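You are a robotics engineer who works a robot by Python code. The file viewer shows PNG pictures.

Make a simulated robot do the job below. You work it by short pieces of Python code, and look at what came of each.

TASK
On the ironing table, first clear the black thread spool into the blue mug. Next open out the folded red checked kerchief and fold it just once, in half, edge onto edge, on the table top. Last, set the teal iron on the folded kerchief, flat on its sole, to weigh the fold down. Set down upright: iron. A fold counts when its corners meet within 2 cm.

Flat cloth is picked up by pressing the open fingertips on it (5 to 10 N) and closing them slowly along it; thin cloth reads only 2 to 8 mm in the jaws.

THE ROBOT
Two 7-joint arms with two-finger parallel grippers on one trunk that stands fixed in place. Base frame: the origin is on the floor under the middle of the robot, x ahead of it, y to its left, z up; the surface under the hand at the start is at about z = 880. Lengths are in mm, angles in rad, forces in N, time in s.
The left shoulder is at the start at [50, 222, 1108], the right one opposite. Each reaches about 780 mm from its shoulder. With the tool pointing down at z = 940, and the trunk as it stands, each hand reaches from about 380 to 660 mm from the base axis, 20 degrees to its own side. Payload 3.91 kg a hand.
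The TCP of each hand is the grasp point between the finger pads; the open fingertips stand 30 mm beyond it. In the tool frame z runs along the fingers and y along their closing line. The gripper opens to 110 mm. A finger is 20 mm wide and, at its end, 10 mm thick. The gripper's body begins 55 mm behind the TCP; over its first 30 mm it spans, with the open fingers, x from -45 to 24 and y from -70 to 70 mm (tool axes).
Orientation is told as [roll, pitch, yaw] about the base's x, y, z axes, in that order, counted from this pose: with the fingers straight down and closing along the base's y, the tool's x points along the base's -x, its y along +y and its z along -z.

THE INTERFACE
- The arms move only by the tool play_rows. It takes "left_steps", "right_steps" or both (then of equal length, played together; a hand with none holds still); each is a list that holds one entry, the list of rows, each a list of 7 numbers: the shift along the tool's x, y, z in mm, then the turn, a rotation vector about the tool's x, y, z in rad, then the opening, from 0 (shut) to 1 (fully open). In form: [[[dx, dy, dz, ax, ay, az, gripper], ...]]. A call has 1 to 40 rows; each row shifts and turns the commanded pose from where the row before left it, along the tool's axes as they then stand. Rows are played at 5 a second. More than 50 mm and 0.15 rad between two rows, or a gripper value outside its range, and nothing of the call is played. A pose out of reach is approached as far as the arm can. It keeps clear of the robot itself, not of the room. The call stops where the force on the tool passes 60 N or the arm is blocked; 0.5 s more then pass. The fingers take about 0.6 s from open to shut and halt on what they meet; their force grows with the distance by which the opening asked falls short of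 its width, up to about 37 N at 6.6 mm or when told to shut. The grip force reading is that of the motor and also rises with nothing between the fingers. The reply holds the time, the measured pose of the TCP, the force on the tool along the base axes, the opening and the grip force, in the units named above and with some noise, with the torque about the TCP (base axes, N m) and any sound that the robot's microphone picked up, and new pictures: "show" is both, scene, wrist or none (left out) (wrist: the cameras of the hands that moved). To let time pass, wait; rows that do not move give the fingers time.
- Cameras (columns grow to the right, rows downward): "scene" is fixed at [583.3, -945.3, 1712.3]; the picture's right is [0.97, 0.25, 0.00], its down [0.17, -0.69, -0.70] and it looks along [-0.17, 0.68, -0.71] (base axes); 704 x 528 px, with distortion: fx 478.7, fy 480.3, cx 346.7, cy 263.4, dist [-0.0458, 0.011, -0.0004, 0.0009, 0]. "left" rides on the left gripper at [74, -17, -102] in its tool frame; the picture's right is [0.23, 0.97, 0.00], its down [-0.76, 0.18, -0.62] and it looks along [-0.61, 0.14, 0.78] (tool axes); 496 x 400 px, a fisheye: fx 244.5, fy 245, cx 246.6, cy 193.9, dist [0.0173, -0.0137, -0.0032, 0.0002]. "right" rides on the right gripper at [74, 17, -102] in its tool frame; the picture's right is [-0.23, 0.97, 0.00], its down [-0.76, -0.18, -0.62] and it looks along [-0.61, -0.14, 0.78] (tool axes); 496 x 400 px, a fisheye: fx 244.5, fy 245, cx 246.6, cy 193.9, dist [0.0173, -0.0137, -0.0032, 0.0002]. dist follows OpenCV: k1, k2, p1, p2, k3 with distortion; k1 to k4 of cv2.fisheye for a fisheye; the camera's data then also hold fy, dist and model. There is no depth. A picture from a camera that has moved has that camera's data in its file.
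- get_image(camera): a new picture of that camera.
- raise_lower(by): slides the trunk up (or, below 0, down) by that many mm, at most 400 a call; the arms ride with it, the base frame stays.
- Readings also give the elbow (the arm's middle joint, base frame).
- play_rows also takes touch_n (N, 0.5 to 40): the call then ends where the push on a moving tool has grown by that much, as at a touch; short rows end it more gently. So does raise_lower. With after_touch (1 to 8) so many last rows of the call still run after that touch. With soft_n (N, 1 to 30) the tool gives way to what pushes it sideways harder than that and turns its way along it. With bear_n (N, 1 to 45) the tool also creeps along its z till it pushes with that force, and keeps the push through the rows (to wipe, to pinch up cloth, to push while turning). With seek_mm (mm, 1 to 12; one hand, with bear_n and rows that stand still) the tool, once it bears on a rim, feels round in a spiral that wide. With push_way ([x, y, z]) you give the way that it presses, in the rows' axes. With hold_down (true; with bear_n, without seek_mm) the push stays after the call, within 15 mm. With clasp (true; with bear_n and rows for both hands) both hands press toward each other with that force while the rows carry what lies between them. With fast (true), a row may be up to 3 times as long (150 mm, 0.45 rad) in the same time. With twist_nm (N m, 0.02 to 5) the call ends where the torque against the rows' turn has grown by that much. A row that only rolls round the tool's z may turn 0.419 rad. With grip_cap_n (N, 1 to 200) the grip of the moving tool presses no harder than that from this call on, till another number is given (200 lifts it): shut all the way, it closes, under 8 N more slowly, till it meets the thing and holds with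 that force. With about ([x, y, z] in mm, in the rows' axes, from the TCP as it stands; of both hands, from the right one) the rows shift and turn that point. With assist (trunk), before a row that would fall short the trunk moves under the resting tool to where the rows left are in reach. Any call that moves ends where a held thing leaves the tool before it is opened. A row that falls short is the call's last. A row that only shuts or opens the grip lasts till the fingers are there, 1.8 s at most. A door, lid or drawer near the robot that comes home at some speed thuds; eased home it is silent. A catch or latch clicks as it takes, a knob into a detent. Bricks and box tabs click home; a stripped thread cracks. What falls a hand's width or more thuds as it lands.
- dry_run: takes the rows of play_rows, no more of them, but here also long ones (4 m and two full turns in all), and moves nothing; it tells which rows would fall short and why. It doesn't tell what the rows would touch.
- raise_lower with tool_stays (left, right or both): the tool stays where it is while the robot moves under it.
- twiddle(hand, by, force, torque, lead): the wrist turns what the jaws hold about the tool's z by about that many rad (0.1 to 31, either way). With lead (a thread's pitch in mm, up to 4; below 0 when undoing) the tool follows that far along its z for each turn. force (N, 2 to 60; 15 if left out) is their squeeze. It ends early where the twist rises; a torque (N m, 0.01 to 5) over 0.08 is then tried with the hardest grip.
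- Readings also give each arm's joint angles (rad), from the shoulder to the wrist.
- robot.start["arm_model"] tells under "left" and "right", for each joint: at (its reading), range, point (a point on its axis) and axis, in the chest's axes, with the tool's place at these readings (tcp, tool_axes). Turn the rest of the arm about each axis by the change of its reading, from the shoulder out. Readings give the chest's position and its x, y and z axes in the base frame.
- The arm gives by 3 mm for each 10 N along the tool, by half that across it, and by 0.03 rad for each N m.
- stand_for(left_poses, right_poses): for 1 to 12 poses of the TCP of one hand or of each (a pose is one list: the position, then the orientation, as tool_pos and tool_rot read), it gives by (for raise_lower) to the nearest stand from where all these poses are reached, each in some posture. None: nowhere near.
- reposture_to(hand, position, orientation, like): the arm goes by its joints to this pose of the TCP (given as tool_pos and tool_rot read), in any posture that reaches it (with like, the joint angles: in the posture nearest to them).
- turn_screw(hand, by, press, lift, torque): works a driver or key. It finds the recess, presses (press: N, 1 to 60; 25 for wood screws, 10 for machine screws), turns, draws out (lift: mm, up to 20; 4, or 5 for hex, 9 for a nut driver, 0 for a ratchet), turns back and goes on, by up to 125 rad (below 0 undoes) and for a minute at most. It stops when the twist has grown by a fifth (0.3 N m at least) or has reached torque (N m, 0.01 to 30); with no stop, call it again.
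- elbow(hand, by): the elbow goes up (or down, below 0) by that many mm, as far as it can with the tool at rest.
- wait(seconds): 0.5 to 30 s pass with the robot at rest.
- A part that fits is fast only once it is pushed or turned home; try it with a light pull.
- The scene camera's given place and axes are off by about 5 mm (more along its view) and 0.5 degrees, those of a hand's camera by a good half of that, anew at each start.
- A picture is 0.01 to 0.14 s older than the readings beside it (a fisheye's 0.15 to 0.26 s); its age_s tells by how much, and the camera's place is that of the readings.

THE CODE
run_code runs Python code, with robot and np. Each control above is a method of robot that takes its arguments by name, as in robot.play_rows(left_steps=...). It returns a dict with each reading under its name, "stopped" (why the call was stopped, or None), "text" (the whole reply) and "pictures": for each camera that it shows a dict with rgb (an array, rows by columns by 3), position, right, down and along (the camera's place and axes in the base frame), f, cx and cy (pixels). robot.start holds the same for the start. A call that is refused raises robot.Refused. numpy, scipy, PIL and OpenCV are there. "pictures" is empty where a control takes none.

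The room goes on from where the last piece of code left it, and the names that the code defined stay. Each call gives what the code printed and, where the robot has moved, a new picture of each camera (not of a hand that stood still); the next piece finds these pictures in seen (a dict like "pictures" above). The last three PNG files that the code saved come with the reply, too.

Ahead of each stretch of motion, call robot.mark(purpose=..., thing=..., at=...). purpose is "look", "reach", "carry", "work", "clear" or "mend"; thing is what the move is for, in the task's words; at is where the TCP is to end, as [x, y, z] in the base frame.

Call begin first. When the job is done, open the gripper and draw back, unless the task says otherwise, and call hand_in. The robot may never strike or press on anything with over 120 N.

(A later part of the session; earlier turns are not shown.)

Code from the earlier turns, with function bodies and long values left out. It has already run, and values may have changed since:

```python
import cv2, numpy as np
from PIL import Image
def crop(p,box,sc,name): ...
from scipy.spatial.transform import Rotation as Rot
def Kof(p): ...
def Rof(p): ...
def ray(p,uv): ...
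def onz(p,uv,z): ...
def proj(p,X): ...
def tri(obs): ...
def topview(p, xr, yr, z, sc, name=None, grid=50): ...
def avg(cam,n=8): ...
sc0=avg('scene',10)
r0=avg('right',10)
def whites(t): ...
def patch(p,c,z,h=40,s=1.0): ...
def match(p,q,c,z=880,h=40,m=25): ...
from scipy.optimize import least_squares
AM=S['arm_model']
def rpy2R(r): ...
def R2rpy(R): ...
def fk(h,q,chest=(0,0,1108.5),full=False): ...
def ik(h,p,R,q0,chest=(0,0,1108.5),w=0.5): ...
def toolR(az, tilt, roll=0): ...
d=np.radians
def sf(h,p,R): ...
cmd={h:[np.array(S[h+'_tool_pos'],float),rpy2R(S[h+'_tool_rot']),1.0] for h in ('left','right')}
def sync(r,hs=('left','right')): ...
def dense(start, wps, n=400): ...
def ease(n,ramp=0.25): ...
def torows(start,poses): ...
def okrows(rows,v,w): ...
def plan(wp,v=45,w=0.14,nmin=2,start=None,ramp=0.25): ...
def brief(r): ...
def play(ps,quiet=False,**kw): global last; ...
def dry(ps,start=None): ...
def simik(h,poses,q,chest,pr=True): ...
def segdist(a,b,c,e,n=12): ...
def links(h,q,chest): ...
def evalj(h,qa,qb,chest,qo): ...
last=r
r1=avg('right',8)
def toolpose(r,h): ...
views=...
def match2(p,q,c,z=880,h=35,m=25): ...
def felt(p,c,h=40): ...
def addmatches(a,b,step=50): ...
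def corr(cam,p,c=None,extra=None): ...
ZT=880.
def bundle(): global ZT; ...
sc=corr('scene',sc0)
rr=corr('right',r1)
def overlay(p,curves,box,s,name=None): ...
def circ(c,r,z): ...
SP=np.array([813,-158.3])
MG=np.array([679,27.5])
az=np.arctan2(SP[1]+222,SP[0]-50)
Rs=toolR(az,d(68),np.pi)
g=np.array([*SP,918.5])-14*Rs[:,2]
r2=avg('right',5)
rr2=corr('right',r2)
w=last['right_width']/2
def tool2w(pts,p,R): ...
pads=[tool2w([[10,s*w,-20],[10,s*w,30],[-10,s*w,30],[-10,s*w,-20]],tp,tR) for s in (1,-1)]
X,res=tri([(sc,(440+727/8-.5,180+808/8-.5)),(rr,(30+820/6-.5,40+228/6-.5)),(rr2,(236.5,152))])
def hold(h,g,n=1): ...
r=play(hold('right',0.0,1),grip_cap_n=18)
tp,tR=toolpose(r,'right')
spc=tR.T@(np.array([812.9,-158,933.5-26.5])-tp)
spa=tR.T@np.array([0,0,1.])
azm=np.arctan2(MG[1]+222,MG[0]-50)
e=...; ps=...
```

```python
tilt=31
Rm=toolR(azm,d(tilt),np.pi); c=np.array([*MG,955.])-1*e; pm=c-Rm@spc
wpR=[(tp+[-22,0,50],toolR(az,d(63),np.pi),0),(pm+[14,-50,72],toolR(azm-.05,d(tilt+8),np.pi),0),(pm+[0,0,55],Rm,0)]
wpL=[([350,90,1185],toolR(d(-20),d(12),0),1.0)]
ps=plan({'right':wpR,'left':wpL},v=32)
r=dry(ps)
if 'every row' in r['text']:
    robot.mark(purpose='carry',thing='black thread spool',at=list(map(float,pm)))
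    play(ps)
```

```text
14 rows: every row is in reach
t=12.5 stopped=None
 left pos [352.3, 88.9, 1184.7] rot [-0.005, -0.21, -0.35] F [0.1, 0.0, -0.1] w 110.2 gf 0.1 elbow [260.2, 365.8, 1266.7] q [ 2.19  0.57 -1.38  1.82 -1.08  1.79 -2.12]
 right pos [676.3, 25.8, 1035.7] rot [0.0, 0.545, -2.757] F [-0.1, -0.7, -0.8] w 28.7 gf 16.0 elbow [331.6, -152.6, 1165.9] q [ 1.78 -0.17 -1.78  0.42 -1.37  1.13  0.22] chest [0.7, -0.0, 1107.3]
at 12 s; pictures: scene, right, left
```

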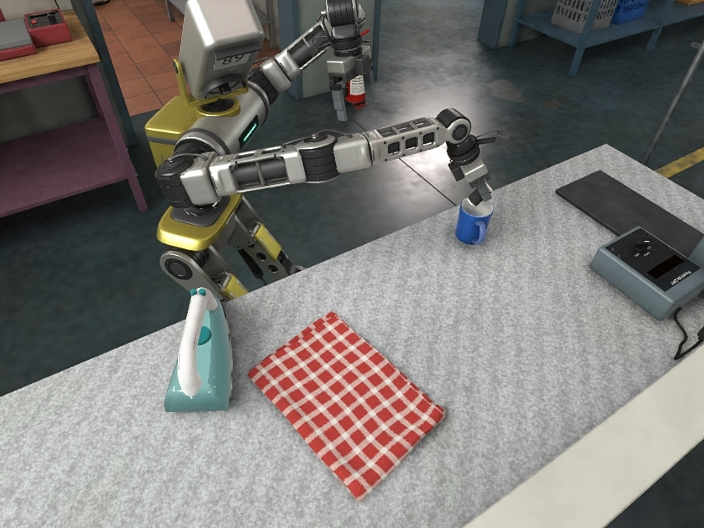

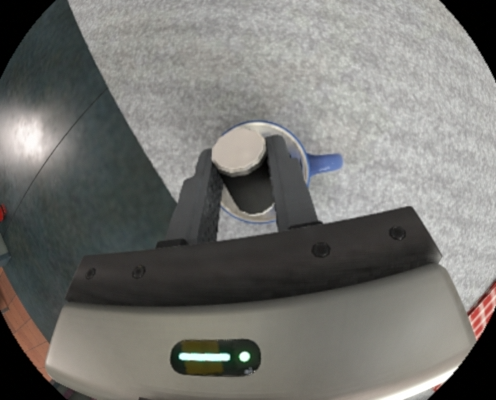

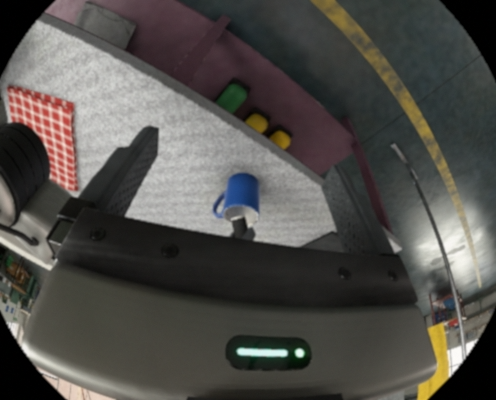

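```python
r3=avg('right',5); l3=avg('left',5)
views['r3']=('right',r3,toolpose(last,'right')); views['l3']=('left',l3,toolpose(last,'left'))
addmatches('sc0','r3'); addmatches('sc0','l3')
# fingertip pad corners seen in r1 (opening 110)
FT=[('r1',[10,-55.1,30],(30+757/6-.5,40+735/6-.5)),('r1',[-10,-55.1,30],(30+826/6-.5,40+870/6-.5)),('r1',[10,55.1,30],(320+80/6-.5,110+96/6-.5)),('r1',[-10,55.1,30],(320+86/6-.5,110+252/6-.5))]
for k,pt,uv in FT:
    X=tool2w([pt],*views[k][2]); print(np.round(uv,1),np.round(proj(views[k][1],X),1),np.round(proj(corr('right',views[k][1]),X),1))
bundle()
sc=corr('scene',sc0); rr=corr('right',r1); rr3=corr('right',r3)
print('mug rim',tri([(sc,(440+299/8-.5,180+215/8-.5)),(rr,(30+203/6-.5,40+781/6-.5))]))
overlay(rr3,[circ(MG,41,970)],(180,100,360,250),6,'a.png')
overlay(corr('left',l3),[circ(MG,41,970),circ(MG,41,881)],(190,160,290,260),8,'b.png')
```

```text
sc0 r3 15
sc0 l3 10
[155.7 162. ] [158.8 161.1] [153.5 158.7]
[167.2 184.5] [170.4 185. ] [165.4 183. ]
[332.8 125.5] [329.9 125.6] [327.2 122.2]
[333.8 151.5] [331.4 154. ] [328.9 151.3]
rms 0.2930005753058694 ZT 880.2581461312234 +- 1.7715426580660898
{'scene': array([-6.2364e+00,  1.2362e+00,  6.5900e-02, -4.2000e-03,  1.5100e-02,
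       -8.0000e-04]), 'right': array([ 2.0195e+00,  2.8780e-01,  2.3448e+00, -3.0000e-03,  4.0000e-03,
        4.0000e-04]), 'left': array([ 1.5720e-01, -4.3720e-01, -2.5199e+00, -1.2000e-03,  4.0000e-04,
       -3.3000e-03])}
mug rim (array([680.32986021,  29.93882818, 968.21845792]), [np.float64(0.7756387216522206), np.float64(0.775638721652281)])
at 12 s; pictures: a.png, b.png
```

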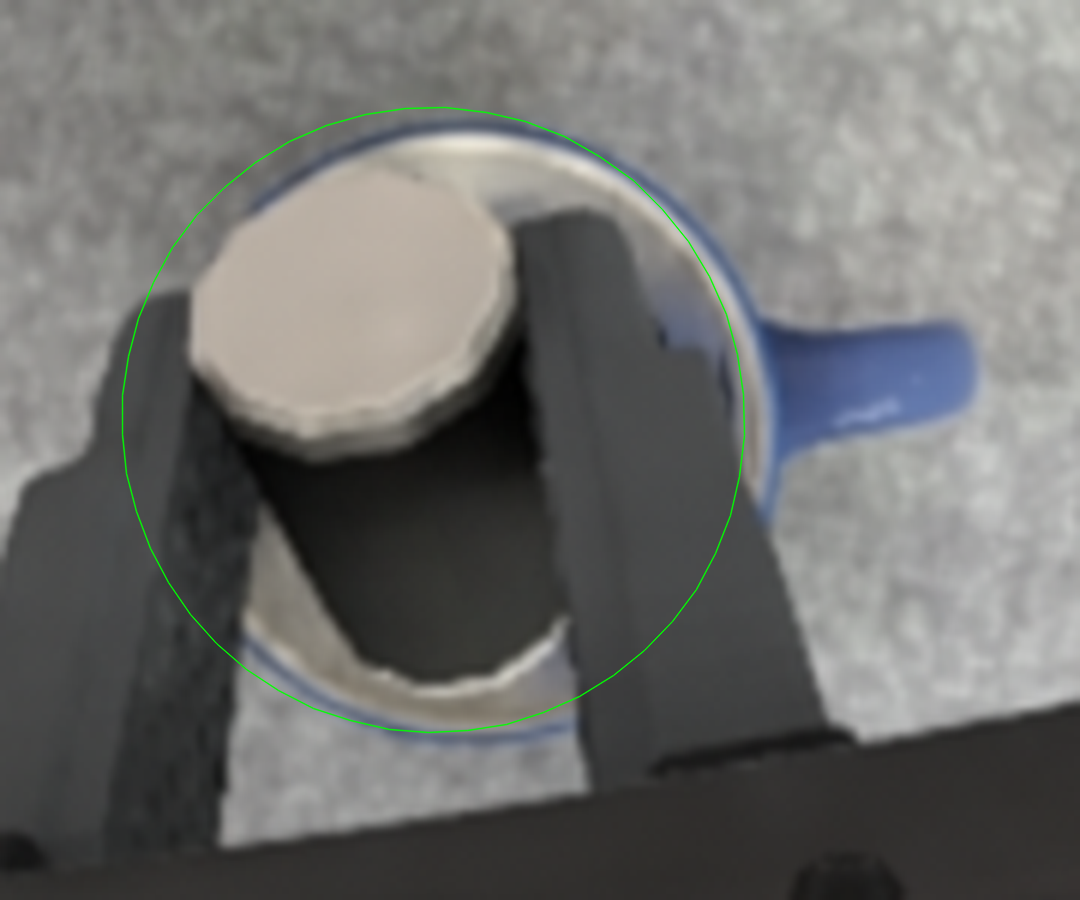

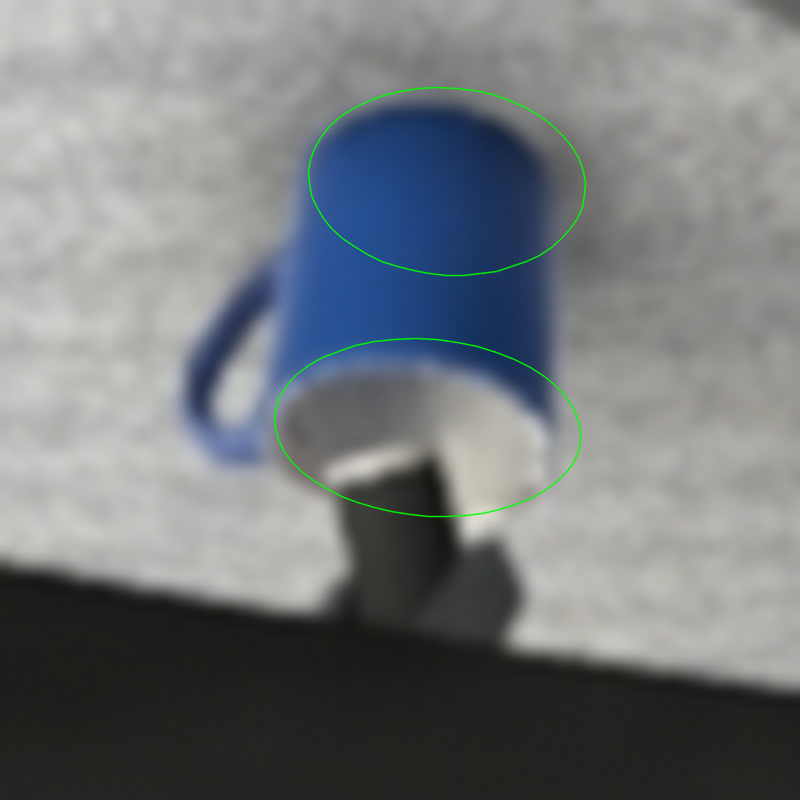

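```python
# rim centre in r3 by a circle through picked rim points
pts=np.array([(300,172),(380,132),(470,121),(580,138),(680,205),(760,320),(782,430),(768,520),(570,730),(470,743),(380,732),(300,690),(245,640)])/6-.5+[180,100]
for z in (968,973):
    W=onz(rr3,pts,z)[:,:2]; A=np.c_[2*W,np.ones(len(W))]; s_=np.linalg.lstsq(A,(W**2).sum(1),rcond=None)[0]; print(z,s_[:2],np.sqrt(s_[2]+s_[0]**2+s_[1]**2))
uv3=proj(rr3,[*s_[:2],973])
X,res=tri([(sc,(440+299/8-.5,180+215/8-.5)),(rr,(30+203/6-.5,40+781/6-.5)),(rr3,uv3),(corr('left',l3),(190+412/8-.5,160+441/8-.5))]); print(X,np.round(res,1))
```

```text
968 [678.21957581  22.20656804] 41.1929065226
973 [678.54705786  21.91766653] 40.113985007141295
[678.82833865  23.03168616 973.17971595] [1.3 0.6 1.2 0.9]
at 12 s; pictures: none, as the robot has not moved
```

```python
MG=np.array([679,22.5])
c=np.array([*MG,961.])-3.5*e; pm=c-Rm@spc; print(pm)
robot.mark(purpose='carry',thing='black thread spool',at=list(map(float,pm)))
ps=plan({'right':[(pm+[0,0,28],Rm,0),(pm,Rm,0)]},v=12)
r=play(ps,touch_n=3)
```

```text
[676.16208856  21.07583847 986.3678833 ]
t=14.9 stopped=None
 left pos [352.2, 88.7, 1184.7] rot [-0.005, -0.21, -0.35] F [1.0, -0.1, -0.4] w 110.2 gf 0.0 elbow [260.2, 365.8, 1266.7] q [ 2.19  0.56 -1.38  1.82 -1.08  1.79 -2.12]
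 right pos [671.3, 19.7, 987.8] rot [0.003, 0.544, -2.758] F [0.7, 0.0, -0.1] w 28.7 gf 16.1 elbow [341.9, -179.5, 1150.9] q [ 1.73 -0.08 -1.83  0.62 -1.42  1.03  0.34] chest [0.7, -0.1, 1107.3]
at 15 s; pictures: scene, right
```

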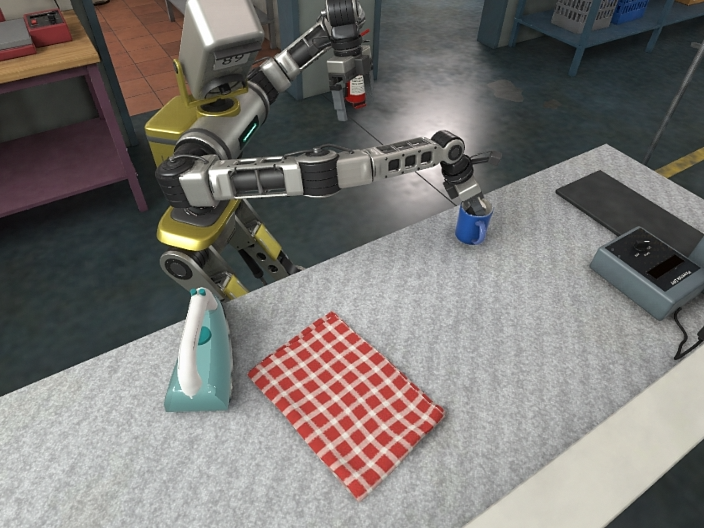

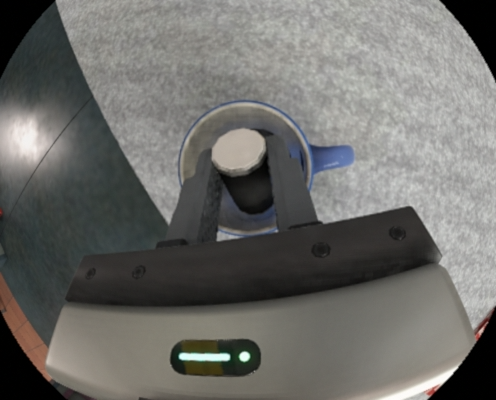

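```python
print(last['text'])
overlay(corr('right',seen['right']),[circ(MG,40,973)],(160,80,370,250),5,'a.png')
sync(last)
robot.mark(purpose='clear',thing='black thread spool',at=list(map(float,cmd['right'][0])))
r=play(hold('right',0.33,2)); print([l for l in r['text'].split('\n') if 'sound' in l or 'heard' in l])
```

```text
time: 14.9
left_tool_pos: [352.2, 88.7, 1184.7]
left_tool_rot: [-0.005, -0.21, -0.35]
left_wrist_force: [1.0, -0.1, -0.4]
left_ft_torque: [0.02, -0.04, -0.02]
left_width: 110.2
left_grip_force: 0.0
left_joint angles: [2.194, 0.565, -1.381, 1.819, -1.082, 1.794, -2.121]
left_elbow: [260.2, 365.8, 1266.7]
right_tool_pos: [671.3, 19.7, 987.8]
right_tool_rot: [0.003, 0.544, -2.758]
right_wrist_force: [0.7, 0.0, -0.1]
right_ft_torque: [0.01, -0.02, 0.0]
right_width: 28.7
right_grip_force: 16.1
right_joint angles: [1.733, -0.077, -1.834, 0.618, -1.424, 1.026, 0.335]
right_elbow: [341.9, -179.5, 1150.9]
right joints allow a turn about the tool's z of: [2.618, -3.316]
trunk travel left (down, up): [-350.0, 132.0]
chest position: [0.7, -0.1, 1107.3]
chest axes: [[1.0, 0.0, 0.0], [0.0, 1.0, 0.0], [0.0, 0.0, 1.0]]
t=15.7 stopped=None
 left pos [352.2, 88.6, 1184.8] rot [-0.005, -0.21, -0.35] F [0.5, 0.8, -0.1] w 110.2 gf 0.0 elbow [260.2, 365.8, 1266.7] q [ 2.19  0.56 -1.38  1.82 -1.08  1.79 -2.12]
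 right pos [671.3, 19.6, 987.8] rot [0.003, 0.544, -2.758] F [0.0, 0.5, -0.8] w 36.6 gf 0.1 elbow [341.9, -179.5, 1150.9] q [ 1.73 -0.08 -1.83  0.62 -1.42  1.03  0.34] chest [0.7, -0.1, 1107.3]
[]
at 16 s; pictures: scene, right, a.png
```

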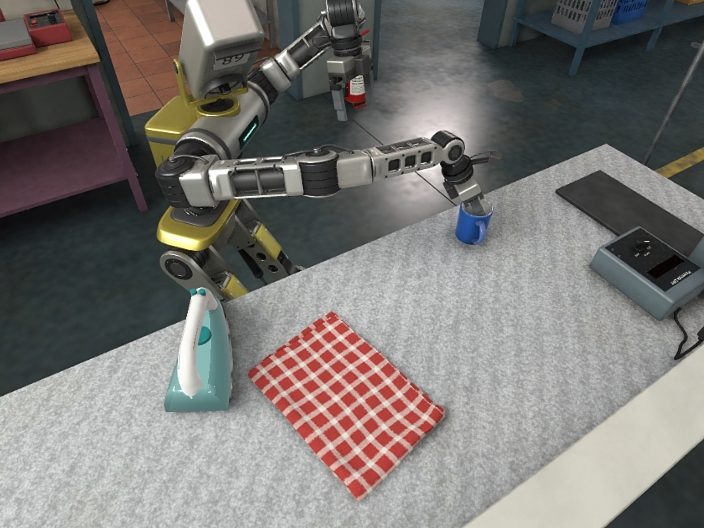

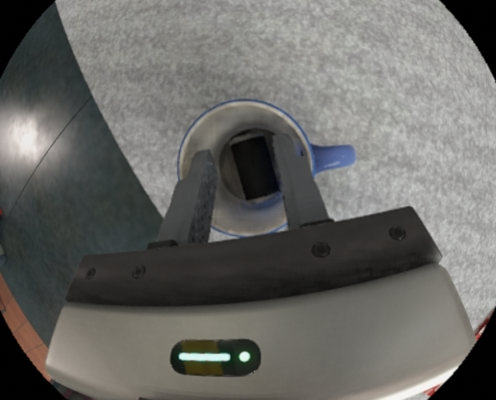

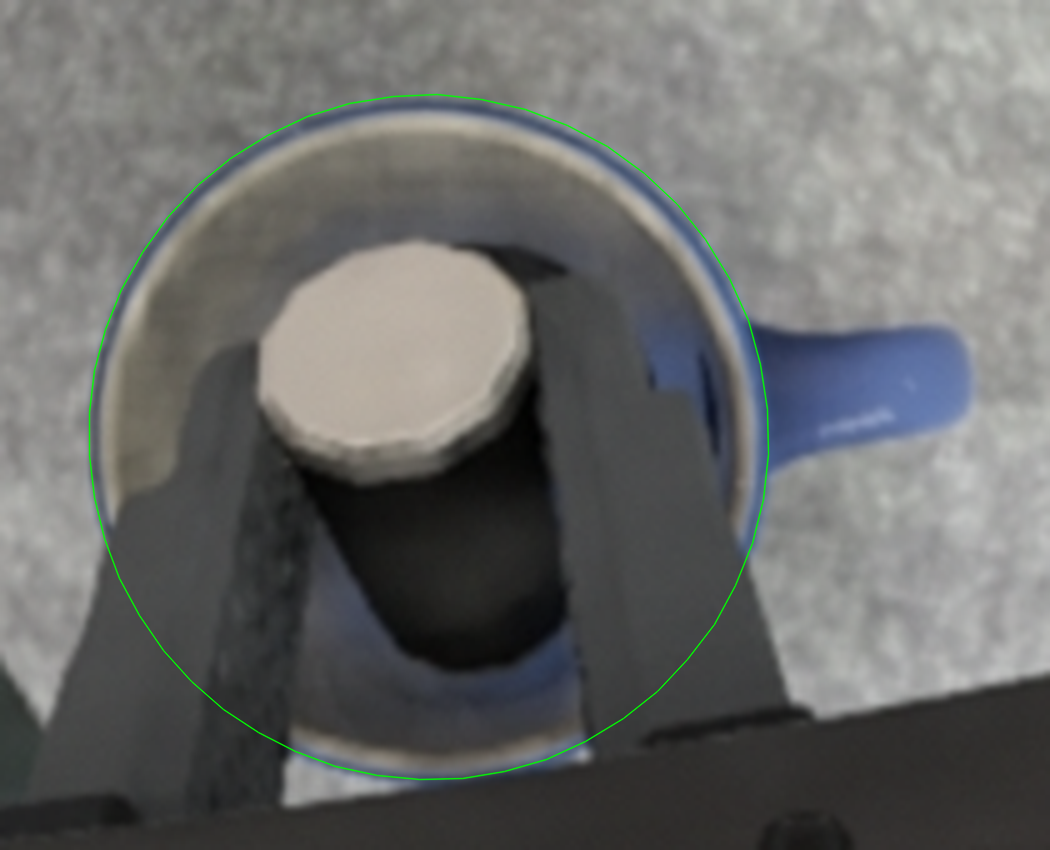

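```python
sc=corr('scene',sc0)
# table front edge from the scene picture
g=sc0['rgb'].astype(float).mean(2)
E=[]
for cidx in list(range(10,150,10))+list(range(310,350,8))+list(range(520,600,10)):
    r0_=int(397-(cidx)*0.416); col=g[r0_-12:r0_+12,cidx]; dv=np.diff(col); k=dv.argmax(); E.append((cidx,r0_-12+k+.5))
W=onz(sc,E,ZT); co=np.polyfit(W[:,1],W[:,0],1); print(co,np.round(W[:,0]-np.polyval(co,W[:,1]),1))
ev=np.array([co[0],1,0]); ev/=np.linalg.norm(ev); eu=np.array([ev[1],-ev[0],0]); print(eu,ev,np.degrees(np.arctan2(eu[1],eu[0])))
def uv(X): X=np.array(X,float); return np.stack([X[...,:2]@eu[:2],X[...,:2]@ev[:2]],-1)
def xy(u,v,z=880): return u*eu+v*ev+np.array([0,0,z])
print('front u',uv(W).mean(0),'far',uv(onz(sc,[(470,524),(700,347)],ZT)))
print('shoulders',uv([50,222,0]),uv([50,-222,0]),'mug',uv([*MG,0]))
def tview(p,ur,vr,z,s,name=None,grid=50):
    H=int((ur[1]-ur[0])*s); Wd=int((vr[1]-vr[0])*s)
    U,V=np.meshgrid(ur[1]-np.arange(H)/s,vr[1]-np.arange(Wd)/s,indexing='ij')
    X=U.ravel()[:,None]*eu+V.ravel()[:,None]*ev+[0,0,z]
    m=proj(p,X).reshape(H,Wd,2).astype(np.float32)
    im=cv2.remap(p['rgb'],m[...,0],m[...,1],cv2.INTER_CUBIC)
    if grid:
        o=im.copy()
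        for x in range(int(np.ceil(ur[0]/grid))*grid,int(ur[1])+1,grid): r=int((ur[1]-x)*s); cv2.line(o,(0,r),(Wd,r),(0,0,255),1)
        for y in range(int(np.ceil(vr[0]/grid))*grid,int(vr[1])+1,grid): c=int((vr[1]-y)*s); cv2.line(o,(c,0),(c,H),(0,0,255),1)
        im=cv2.addWeighted(o,.3,im,.7,0)
        for x in range(int(np.ceil(ur[0]/grid))*grid,int(ur[1])+1,grid): cv2.putText(im,str(x),(2,int((ur[1]-x)*s)-2),0,0.45,(255,255,0),1)
        for y in range(int(np.ceil(vr[0]/grid))*grid,int(vr[1])+1,grid): cv2.putText(im,str(y),(int((vr[1]-y)*s)+2,12),0,0.45,(255,255,0),1)
    if name: Image.fromarray(im).save(name)
    return im
tview(sc,(250,1050),(-700,700),884,1.0,'a.png',100)
for n,px in dict(A=(331.5,310.5),B=(247.5,374),C=(358.5,500.5),D=(445,411)).items(): X=onz(sc,px,884); print(n,np.round(X),np.round(uv(X)))
```

```text
[  1.00170025 500.03749543] [ 1.3  2.  -0.8 -0.1  0.5  1.2 -1.6 -1.  -0.3  0.3  1.  -1.9 -1.2 -0.6
 -0.2  1.2 -1.6 -0.1  1.3  2.9 -1.4 -0.5  0.3  1.2  2.1 -2.5 -1.6]
[ 0.70650591 -0.70770714  0.        ] [0.70770714 0.70650591 0.        ] -45.04866708367104
front u [353.27944528  72.31725658] far [[989.14023199  36.25818997]
 [987.32599431 688.77546608]]
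shoulders [-121.78569032  192.22966897] [ 192.43628123 -121.45895466] mug [463.79410154 496.42953314]
A [ 398. -308.  884.] [499.  63.]
B [ 278. -504.  884.] [ 553. -159.]
C [ 543. -682.  884.] [866. -98.]
D [ 665. -488.  884.] [815. 126.]
at 16 s; pictures: a.png
```

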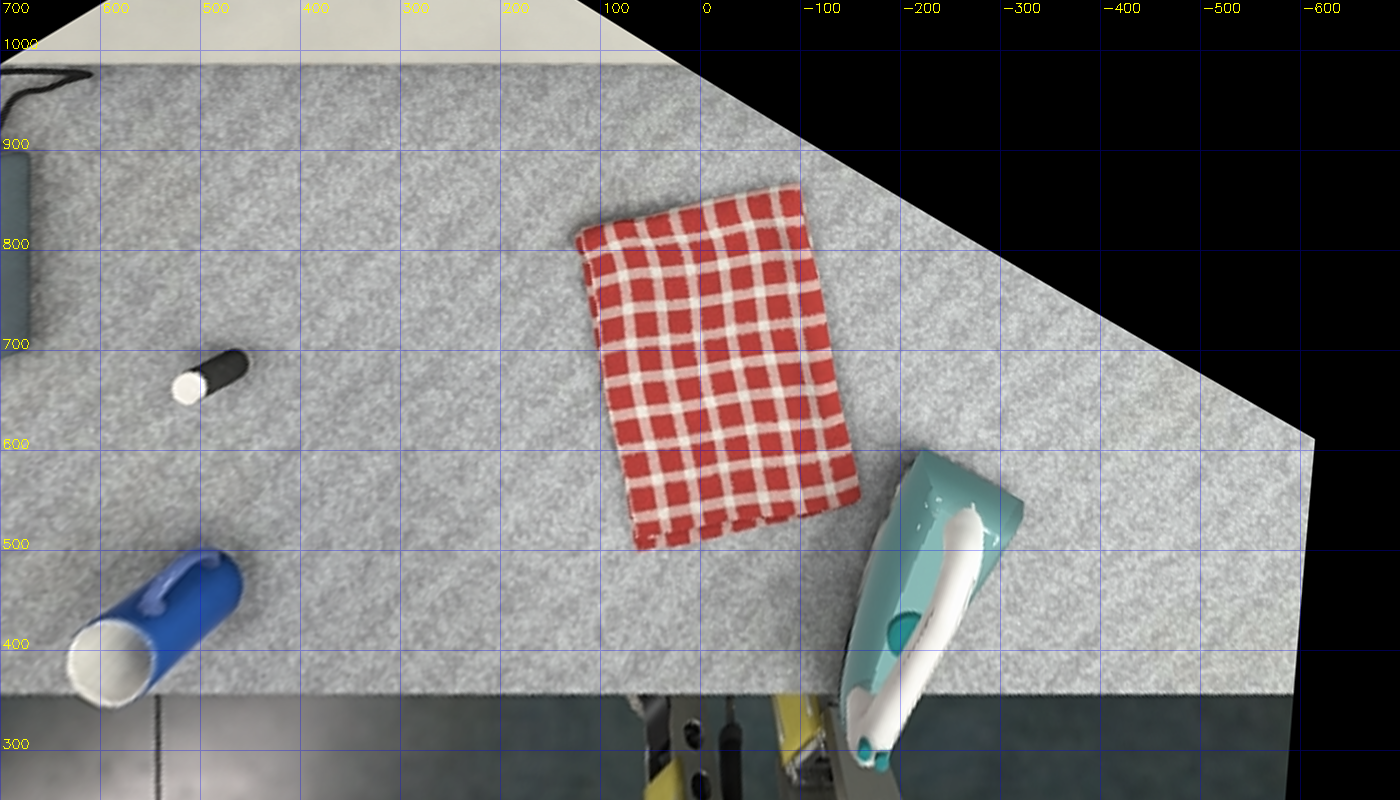

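```python
rr0=corr('right',r0)
tview(rr0,(200,1100),(-1200,200),ZT,0.9,'a.png',100)
# iron points
def T2(a,b): 
    X,res=tri([(sc,(140+a[0]/6-.5,270+a[1]/6-.5)),(rr0,(70+b[0]/4-.5,b[1]/4-.5))]); return np.round(X,1),np.round(uv(X),1),round(res[0],1)
print('button1',T2((320,128),(318,237))); print('button2',T2((372,128),(347,276)))
print('heel corners',[np.round(uv(onz(sc,(140+a/6-.5,270+b/6-.5),z))) for a,b in ((153,848),(528,845)) for z in (885,892)])
print('nose',[np.round(uv(onz(rr0,(70+630/4-.5,88/4-.5),z))) for z in (885,892,900)])
crop(r0,(70,10,240,145),7,'b.png'); Image.fromarray(r0['rgb']).resize((992,800),Image.LANCZOS).save('c.png')
```

```text
button1 (array([ 160.1, -435.2, 1023.5]), array([ 421.1, -194.2]), np.float64(0.4))
button2 (array([ 175.6, -430.6, 1022.9]), array([ 428.8, -180. ]), np.float64(0.3))
heel corners [array([ 548., -324.]), array([ 552., -323.]), array([ 606., -223.]), array([ 610., -223.])]
nose [array([ 340., -141.]), array([ 340., -141.]), array([ 340., -140.])]
at 16 s; pictures: a.png, b.png, c.png
```

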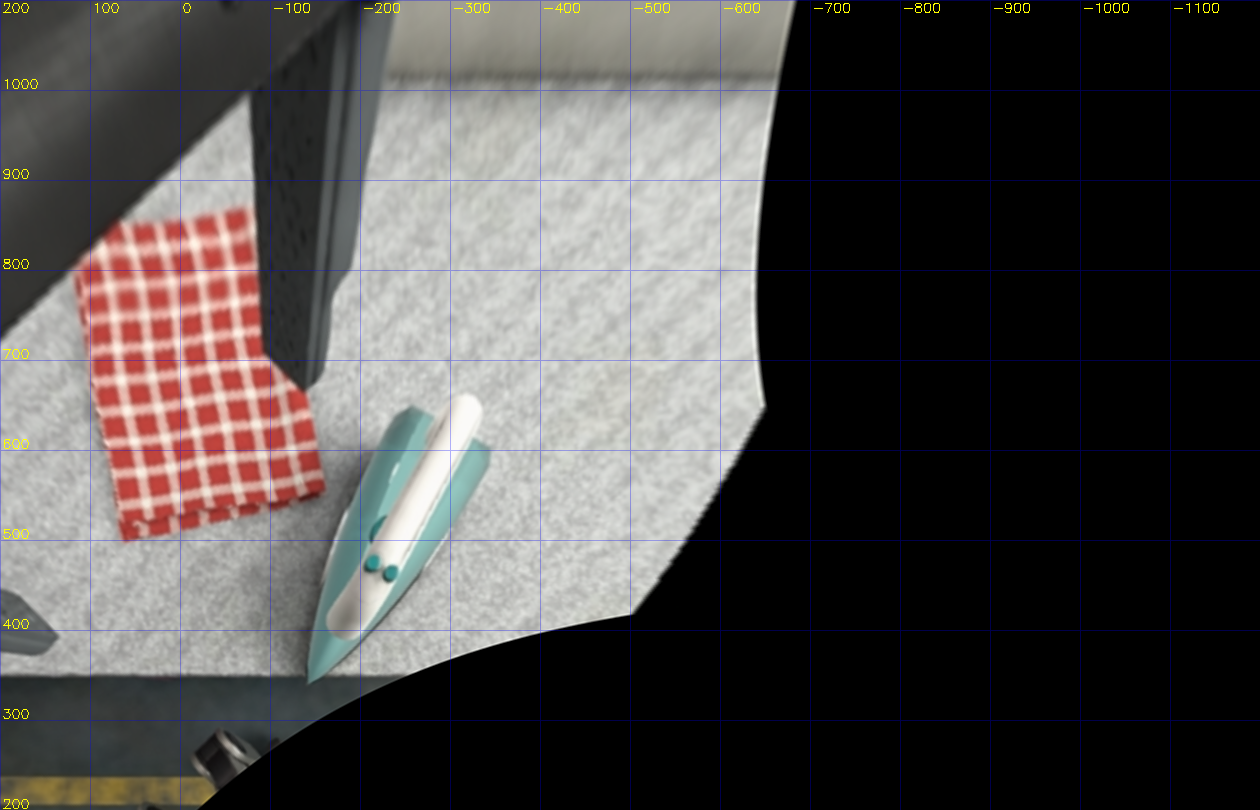

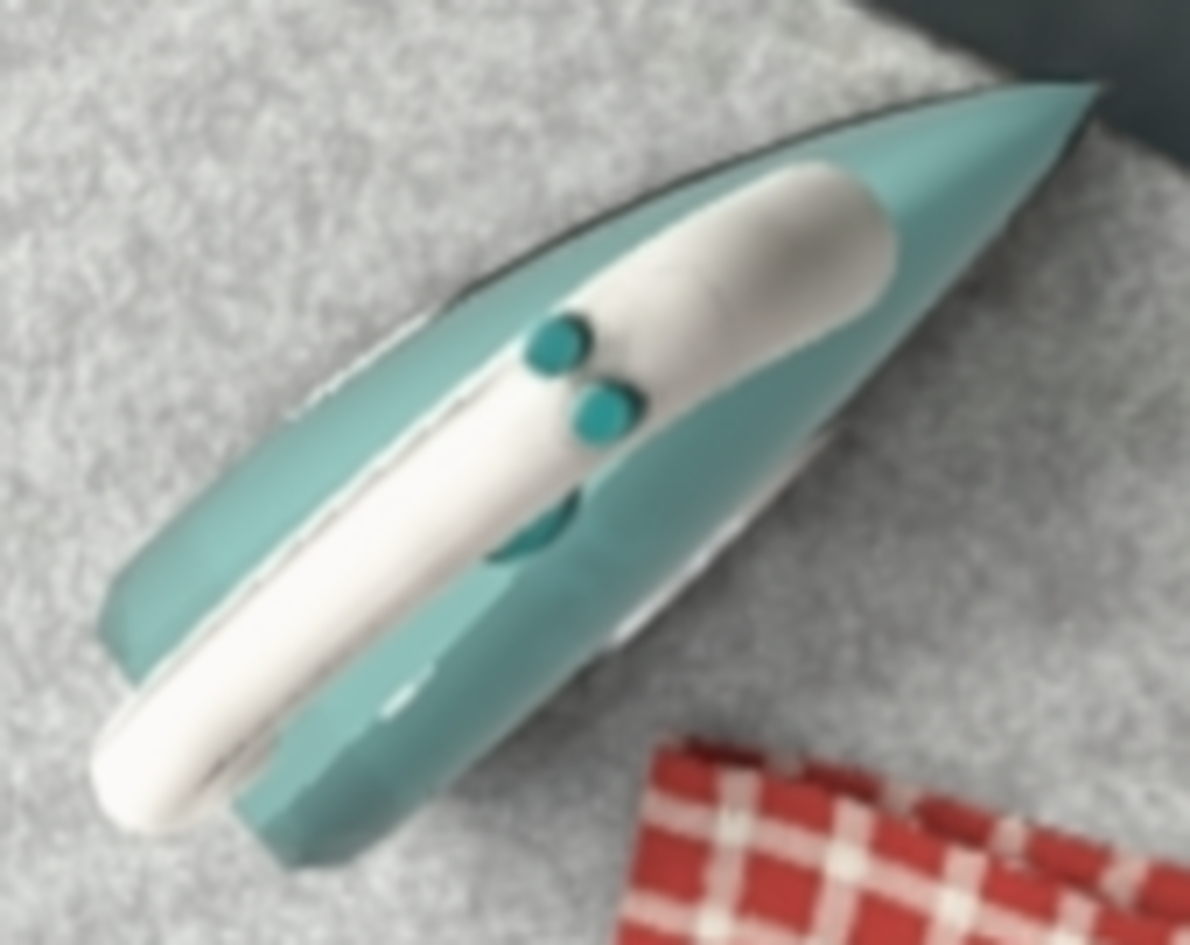

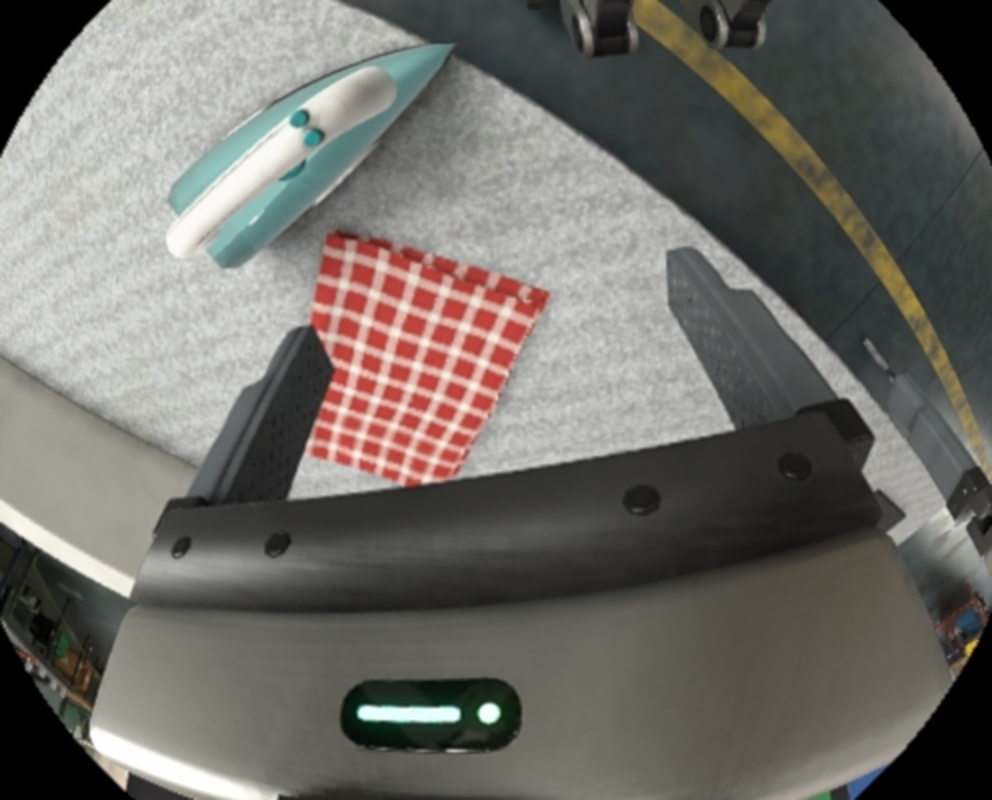

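```python
def planm(wp,**k):
    sync(last,wp.keys()); return plan(wp,**k)
p0=cmd['right'][0].copy()
wp=[(p0+[-14,-6,48],Rm,.36),([590,-110,1050],toolR(d(0),d(20),np.pi),.5),([425,-300,990],toolR(d(-45),d(4),np.pi),.7)]
ps=planm({'right':wp},v=45)
r=dry(ps)
if 'every row' in r['text']:
    robot.mark(purpose='reach',thing='teal iron',at=[190,-490,1010])
    play(ps)
    r4=avg('right',8); rr4=corr('right',r4)
    tview(rr4,(460,660),(-100,150),884,5,'a.png',0)
```

```text
16 rows: every row is in reach
t=19.6 stopped=None
 left pos [352.2, 88.6, 1184.8] rot [-0.005, -0.21, -0.35] F [0.5, -0.6, -0.1] w 110.2 gf 0.1 elbow [260.2, 365.8, 1266.7] q [ 2.19  0.56 -1.38  1.82 -1.08  1.79 -2.12]
 right pos [424.4, -300.4, 991.6] rot [0.004, 0.071, 2.357] F [-0.2, -0.1, -0.7] w 76.6 gf 0.0 elbow [188.3, -471.1, 1195.5] q [ 2.18  1.04 -2.1   1.87 -1.35  1.5   1.53] chest [0.7, -0.1, 1107.5]
at 20 s; pictures: scene, right, a.png
```

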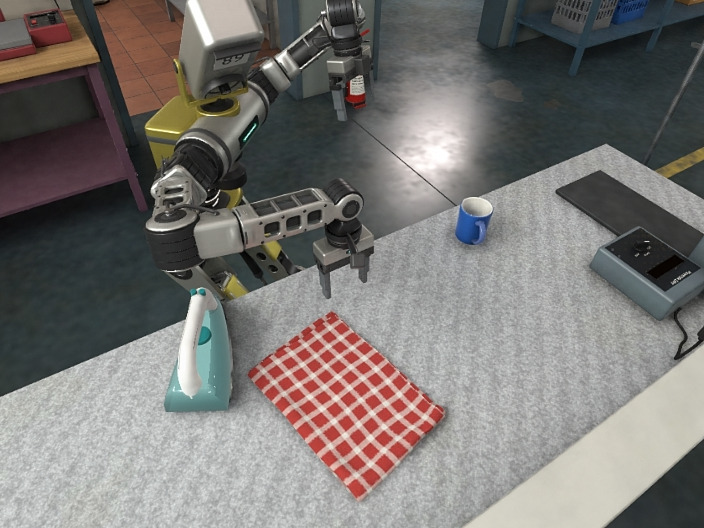

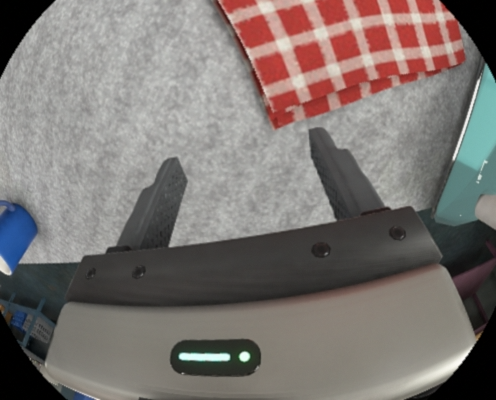

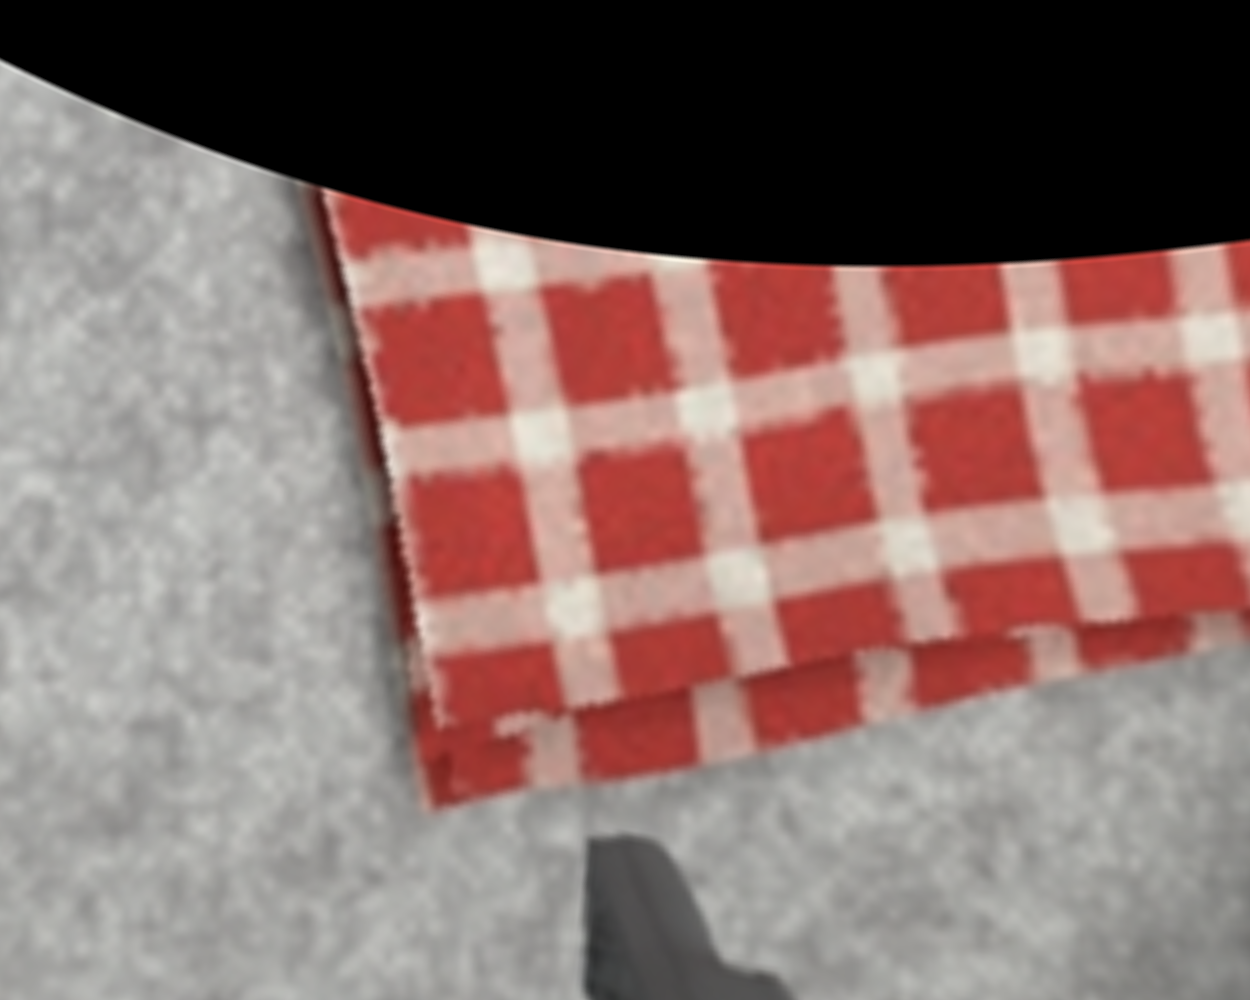

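```python
r4=avg('right',16); rr4=corr('right',r4)
im=tview(rr4,(485,565),(0,90),884,13,None,0).astype(float)
im=np.clip((im-20)*1.25,0,255).astype(np.uint8); Image.fromarray(im).save('a.png')
crop(r4,(380,20,490,110),11,'b.png')
views['r4']=('right',r4,toolpose(last,'right')); addmatches('sc0','r4',40); bundle()
```

```text
sc0 r4 22
rms 0.2739244967270162 ZT 880.2992379196909 +- 1.5446928238155555
{'scene': array([-6.0350e+00,  1.1689e+00,  4.1170e-01, -4.2000e-03,  1.5100e-02,
       -7.0000e-04]), 'right': array([ 2.1092e+00,  9.8200e-02,  2.5300e+00, -3.2000e-03,  4.1000e-03,
        7.0000e-04]), 'left': array([ 8.0100e-02, -3.6790e-01, -2.2626e+00, -1.3000e-03,  4.0000e-04,
       -3.2000e-03])}
at 20 s; pictures: a.png, b.png
```

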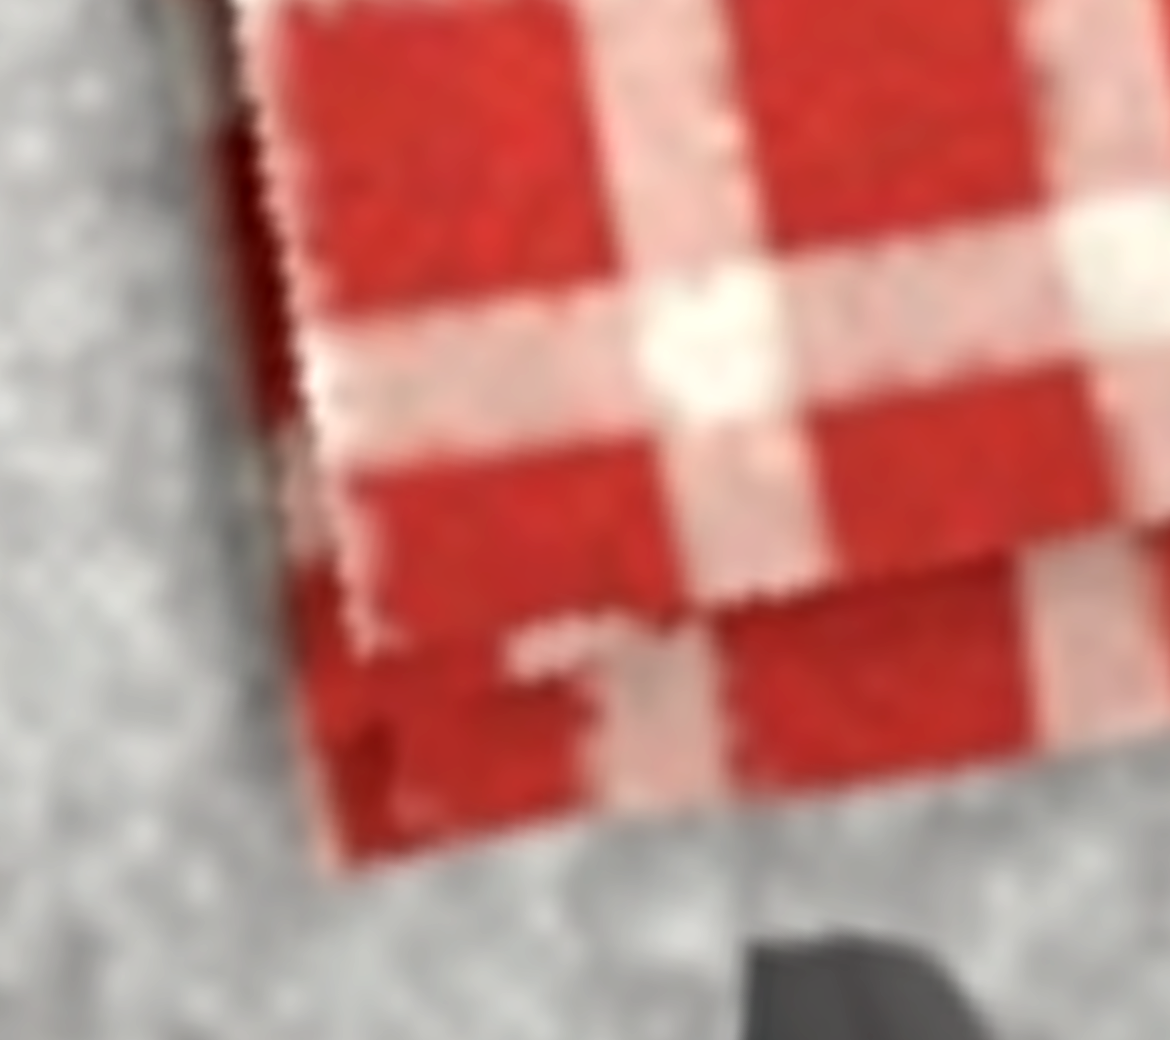

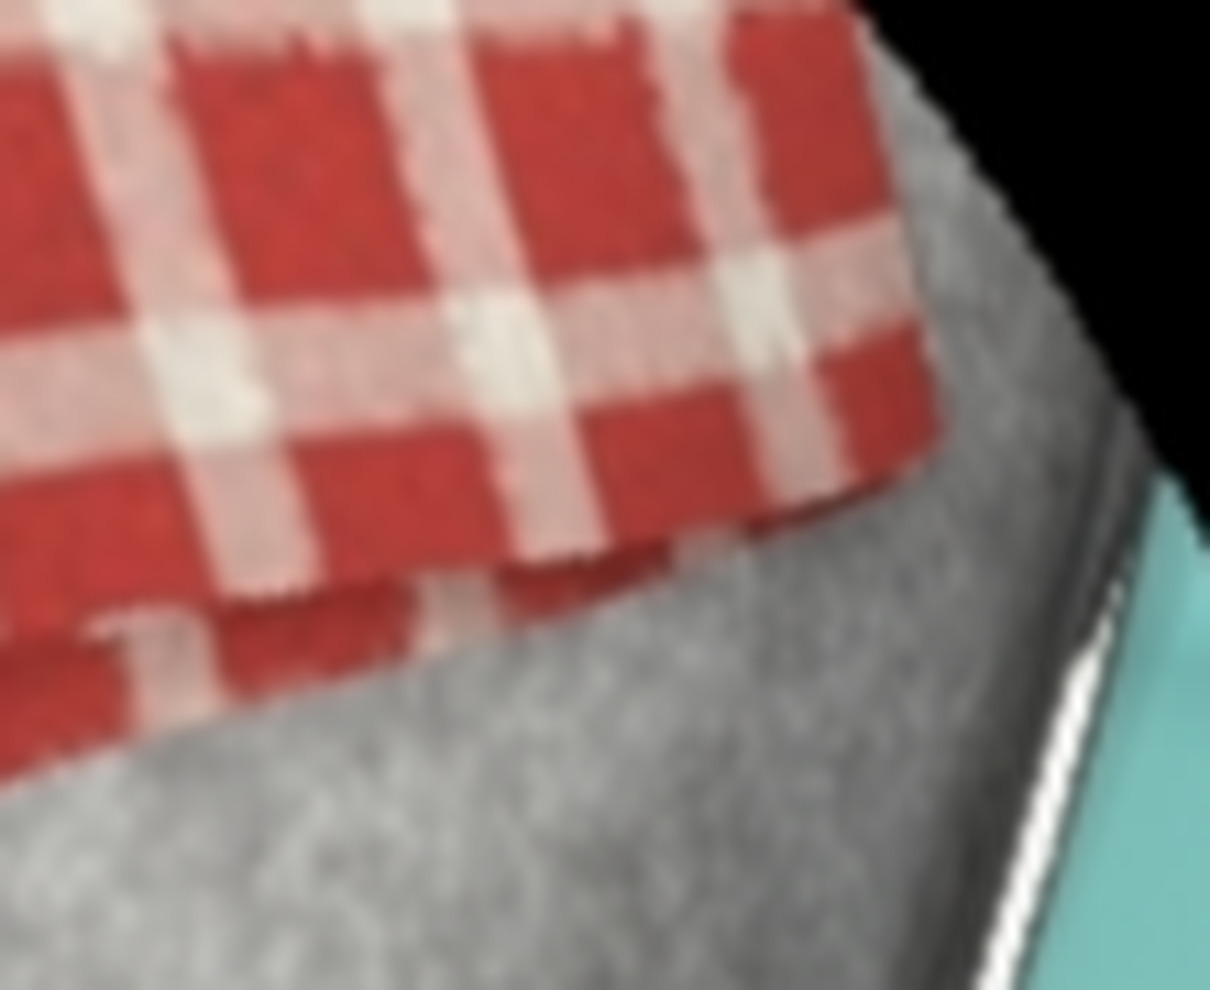

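```python
sc=corr('scene',sc0)
nose=np.array([340.,-141]); ia=np.array([0.874,-0.487]); ia/=np.linalg.norm(ia)
n3=xy(-ia[1],ia[0],0); N3=xy(*nose,0)
for a,b in [(350,200),(325,300),(300,400),(285,500),(282,600),(300,700)]:
    dd=ray(sc,(140+a/6-.5,270+b/6-.5))[0]; t=((N3-sc['position'])@n3)/(dd@n3); X=sc['position']+t*dd
    print(np.round((uv(X)-nose)@ia),round(X[2]))
AZT=np.arctan2(eu[1],eu[0])
def tR_(aztab,tilt,roll=np.pi): return toolR(AZT+d(aztab),d(tilt),roll)
Ri=tR_(-29.1,14); gi=xy(*(nose+168*ia),1000)
pre=gi-85*Ri[:,2]
ps=planm({'right':[(pre+[75,60,0],tR_(-18,10),.7),(pre,Ri,.7)]},v=42)
r=dry(ps)
if 'every row' in r['text']:
    robot.mark(purpose='reach',thing='teal iron',at=list(map(float,gi)))
    play(ps)
```

```text
109.0 1002
150.0 1004
189.0 1006
221.0 1000
244.0 984
258.0 950
11 rows: right hand would fall short: row 6, 7, 8, 9, 10, 11 (row 6: joint 6 at its end (1 is at the shoulder); short by 5.0 mm and 0.0 rad; another posture of the arm reaches the last pose; with assist the robot looks for a place from which the rows are in reach)
at 20 s; pictures: scene
```

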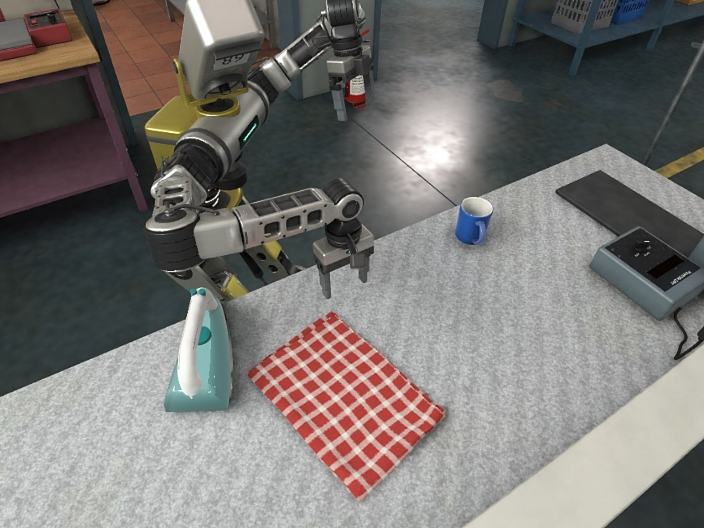

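```python
def margin(h,q): lo,hi=np.array(AM[h]['range']).T; return np.minimum(q-lo,hi-q)
def bestik(h,p,R,q0,chest,pr=False):
    # keeps joints off their limits, like a null-space rule
    lo,hi=np.array(AM[h]['range']).T
    def f(q):
        a,b=fk(h,q,chest); return np.r_[a-p,300*Rot.from_matrix(b@R.T).as_rotvec(),0.5*(q-q0),8*np.maximum(0,0.35-np.minimum(q-lo,hi-q))]
    r=least_squares(f,np.clip(q0,lo+.02,hi-.02),bounds=(lo+.01,hi-.01),max_nfev=80)
    return r.x,np.linalg.norm(r.fun[:6])
q0=np.array(last['right_joint angles'])
for dz in (0,60,120):
  for lean in (0,7,14):
    chs=np.array([0,0,1108+dz]); Ri=tR_(-29.1,lean); out=[]
    for p in (gi-70*Ri[:,2],gi):
        q,e=bestik('right',p,Ri,q0,chs); out.append((np.round(q,2),round(e,1),np.round(fk('right',q,chs,True)[2][3])))
    print(dz,lean,*out)
for lean in (0,5,10):
    Ri=tR_(-29.1,lean); pre=gi-70*Ri[:,2]
    ps=planm({'right':[(pre+[75,60,0],tR_(-18,lean),.7),(pre,Ri,.7),(gi,Ri,.7)]},v=42); print(lean); dry(ps)
```

```text
0 0 (array([ 1.02,  2.26, -0.8 ,  2.02, -1.12,  1.7 ,  1.21]), np.float64(0.0), array([ -96., -460., 1213.])) (array([ 1.3 ,  2.19, -1.14,  2.12, -1.33,  1.67,  1.27]), np.float64(0.0), array([ -99., -476., 1158.]))
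0 7 (array([ 1.11,  2.27, -0.8 ,  2.13, -1.22,  1.71,  1.3 ]), np.float64(0.0), array([-105., -459., 1201.])) (array([ 1.37,  2.2 , -1.16,  2.21, -1.45,  1.67,  1.33]), np.float64(0.0), array([-106., -473., 1148.]))
0 14 (array([ 1.17,  2.28, -0.8 ,  2.25, -1.32,  1.71,  1.38]), np.float64(0.0), array([-113., -458., 1191.])) (array([ 1.42,  2.22, -1.18,  2.3 , -1.57,  1.67,  1.38]), np.float64(0.0), array([-111., -471., 1140.]))
60 0 (array([ 1.25,  2.2 , -1.08,  2.11, -1.3 ,  1.67,  1.26]), np.float64(0.0), array([ -99., -474., 1227.])) (array([ 1.61,  2.17, -1.51,  2.16, -1.54,  1.66,  1.29]), np.float64(0.0), array([-100., -480., 1163.]))
60 7 (array([ 1.32,  2.22, -1.1 ,  2.23, -1.4 ,  1.67,  1.34]), np.float64(0.0), array([-108., -470., 1217.])) (array([ 1.66,  2.19, -1.54,  2.25, -1.66,  1.66,  1.34]), np.float64(0.0), array([-107., -476., 1154.]))
60 14 (array([ 1.39,  2.24, -1.12,  2.35, -1.52,  1.67,  1.42]), np.float64(0.1), array([-115., -468., 1208.])) (array([ 1.7 ,  2.22, -1.57,  2.34, -1.8 ,  1.66,  1.39]), np.float64(0.1), array([-112., -472., 1146.]))
120 0 (array([ 1.56,  2.17, -1.45,  2.15, -1.5 ,  1.66,  1.29]), np.float64(0.0), array([-100., -480., 1232.])) (array([ 1.87,  2.2 , -1.85,  2.15, -1.74,  1.63,  1.27]), np.float64(0.0), array([-101., -474., 1176.]))
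120 7 (array([ 1.61,  2.2 , -1.47,  2.28, -1.62,  1.66,  1.36]), np.float64(0.0), array([-109., -475., 1224.])) (array([ 1.8 ,  2.22, -1.84,  2.24, -1.85,  1.56,  1.33]), np.float64(0.0), array([-109., -471., 1186.]))
120 14 (array([ 1.65,  2.23, -1.51,  2.4 , -1.75,  1.66,  1.44]), np.float64(0.1), array([-116., -470., 1216.])) (array([ 1.68,  2.22, -1.81,  2.32, -1.96,  1.47,  1.43]), np.float64(0.0), array([-114., -470., 1205.]))
0
16 rows: right hand would fall short: row 8, 9, 10, 11, 12 (row 8: joint 1, 6 at its end (1 is at the shoulder); short by 22.0 mm and 0.035 rad; another posture of the arm reaches the last pose; with assist the robot looks for a place from which the rows are in reach)
5
16 rows: right hand would fall short: row 8, 9, 10, 11, 12 (row 8: joint 1, 6 at its end (1 is at the shoulder); short by 22.0 mm and 0.035 rad; another posture of the arm reaches the last pose; with assist the robot looks for a place from which the rows are in reach)
10
15 rows: right hand would fall short: row 7, 8, 9, 10, 11 (row 7: joint 6 at its end (1 is at the shoulder); short by 6.0 mm and 0.0 rad; another posture of the arm reaches the last pose; with assist the robot looks for a place from which the rows are in reach)
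at 20 s; pictures: scene
```

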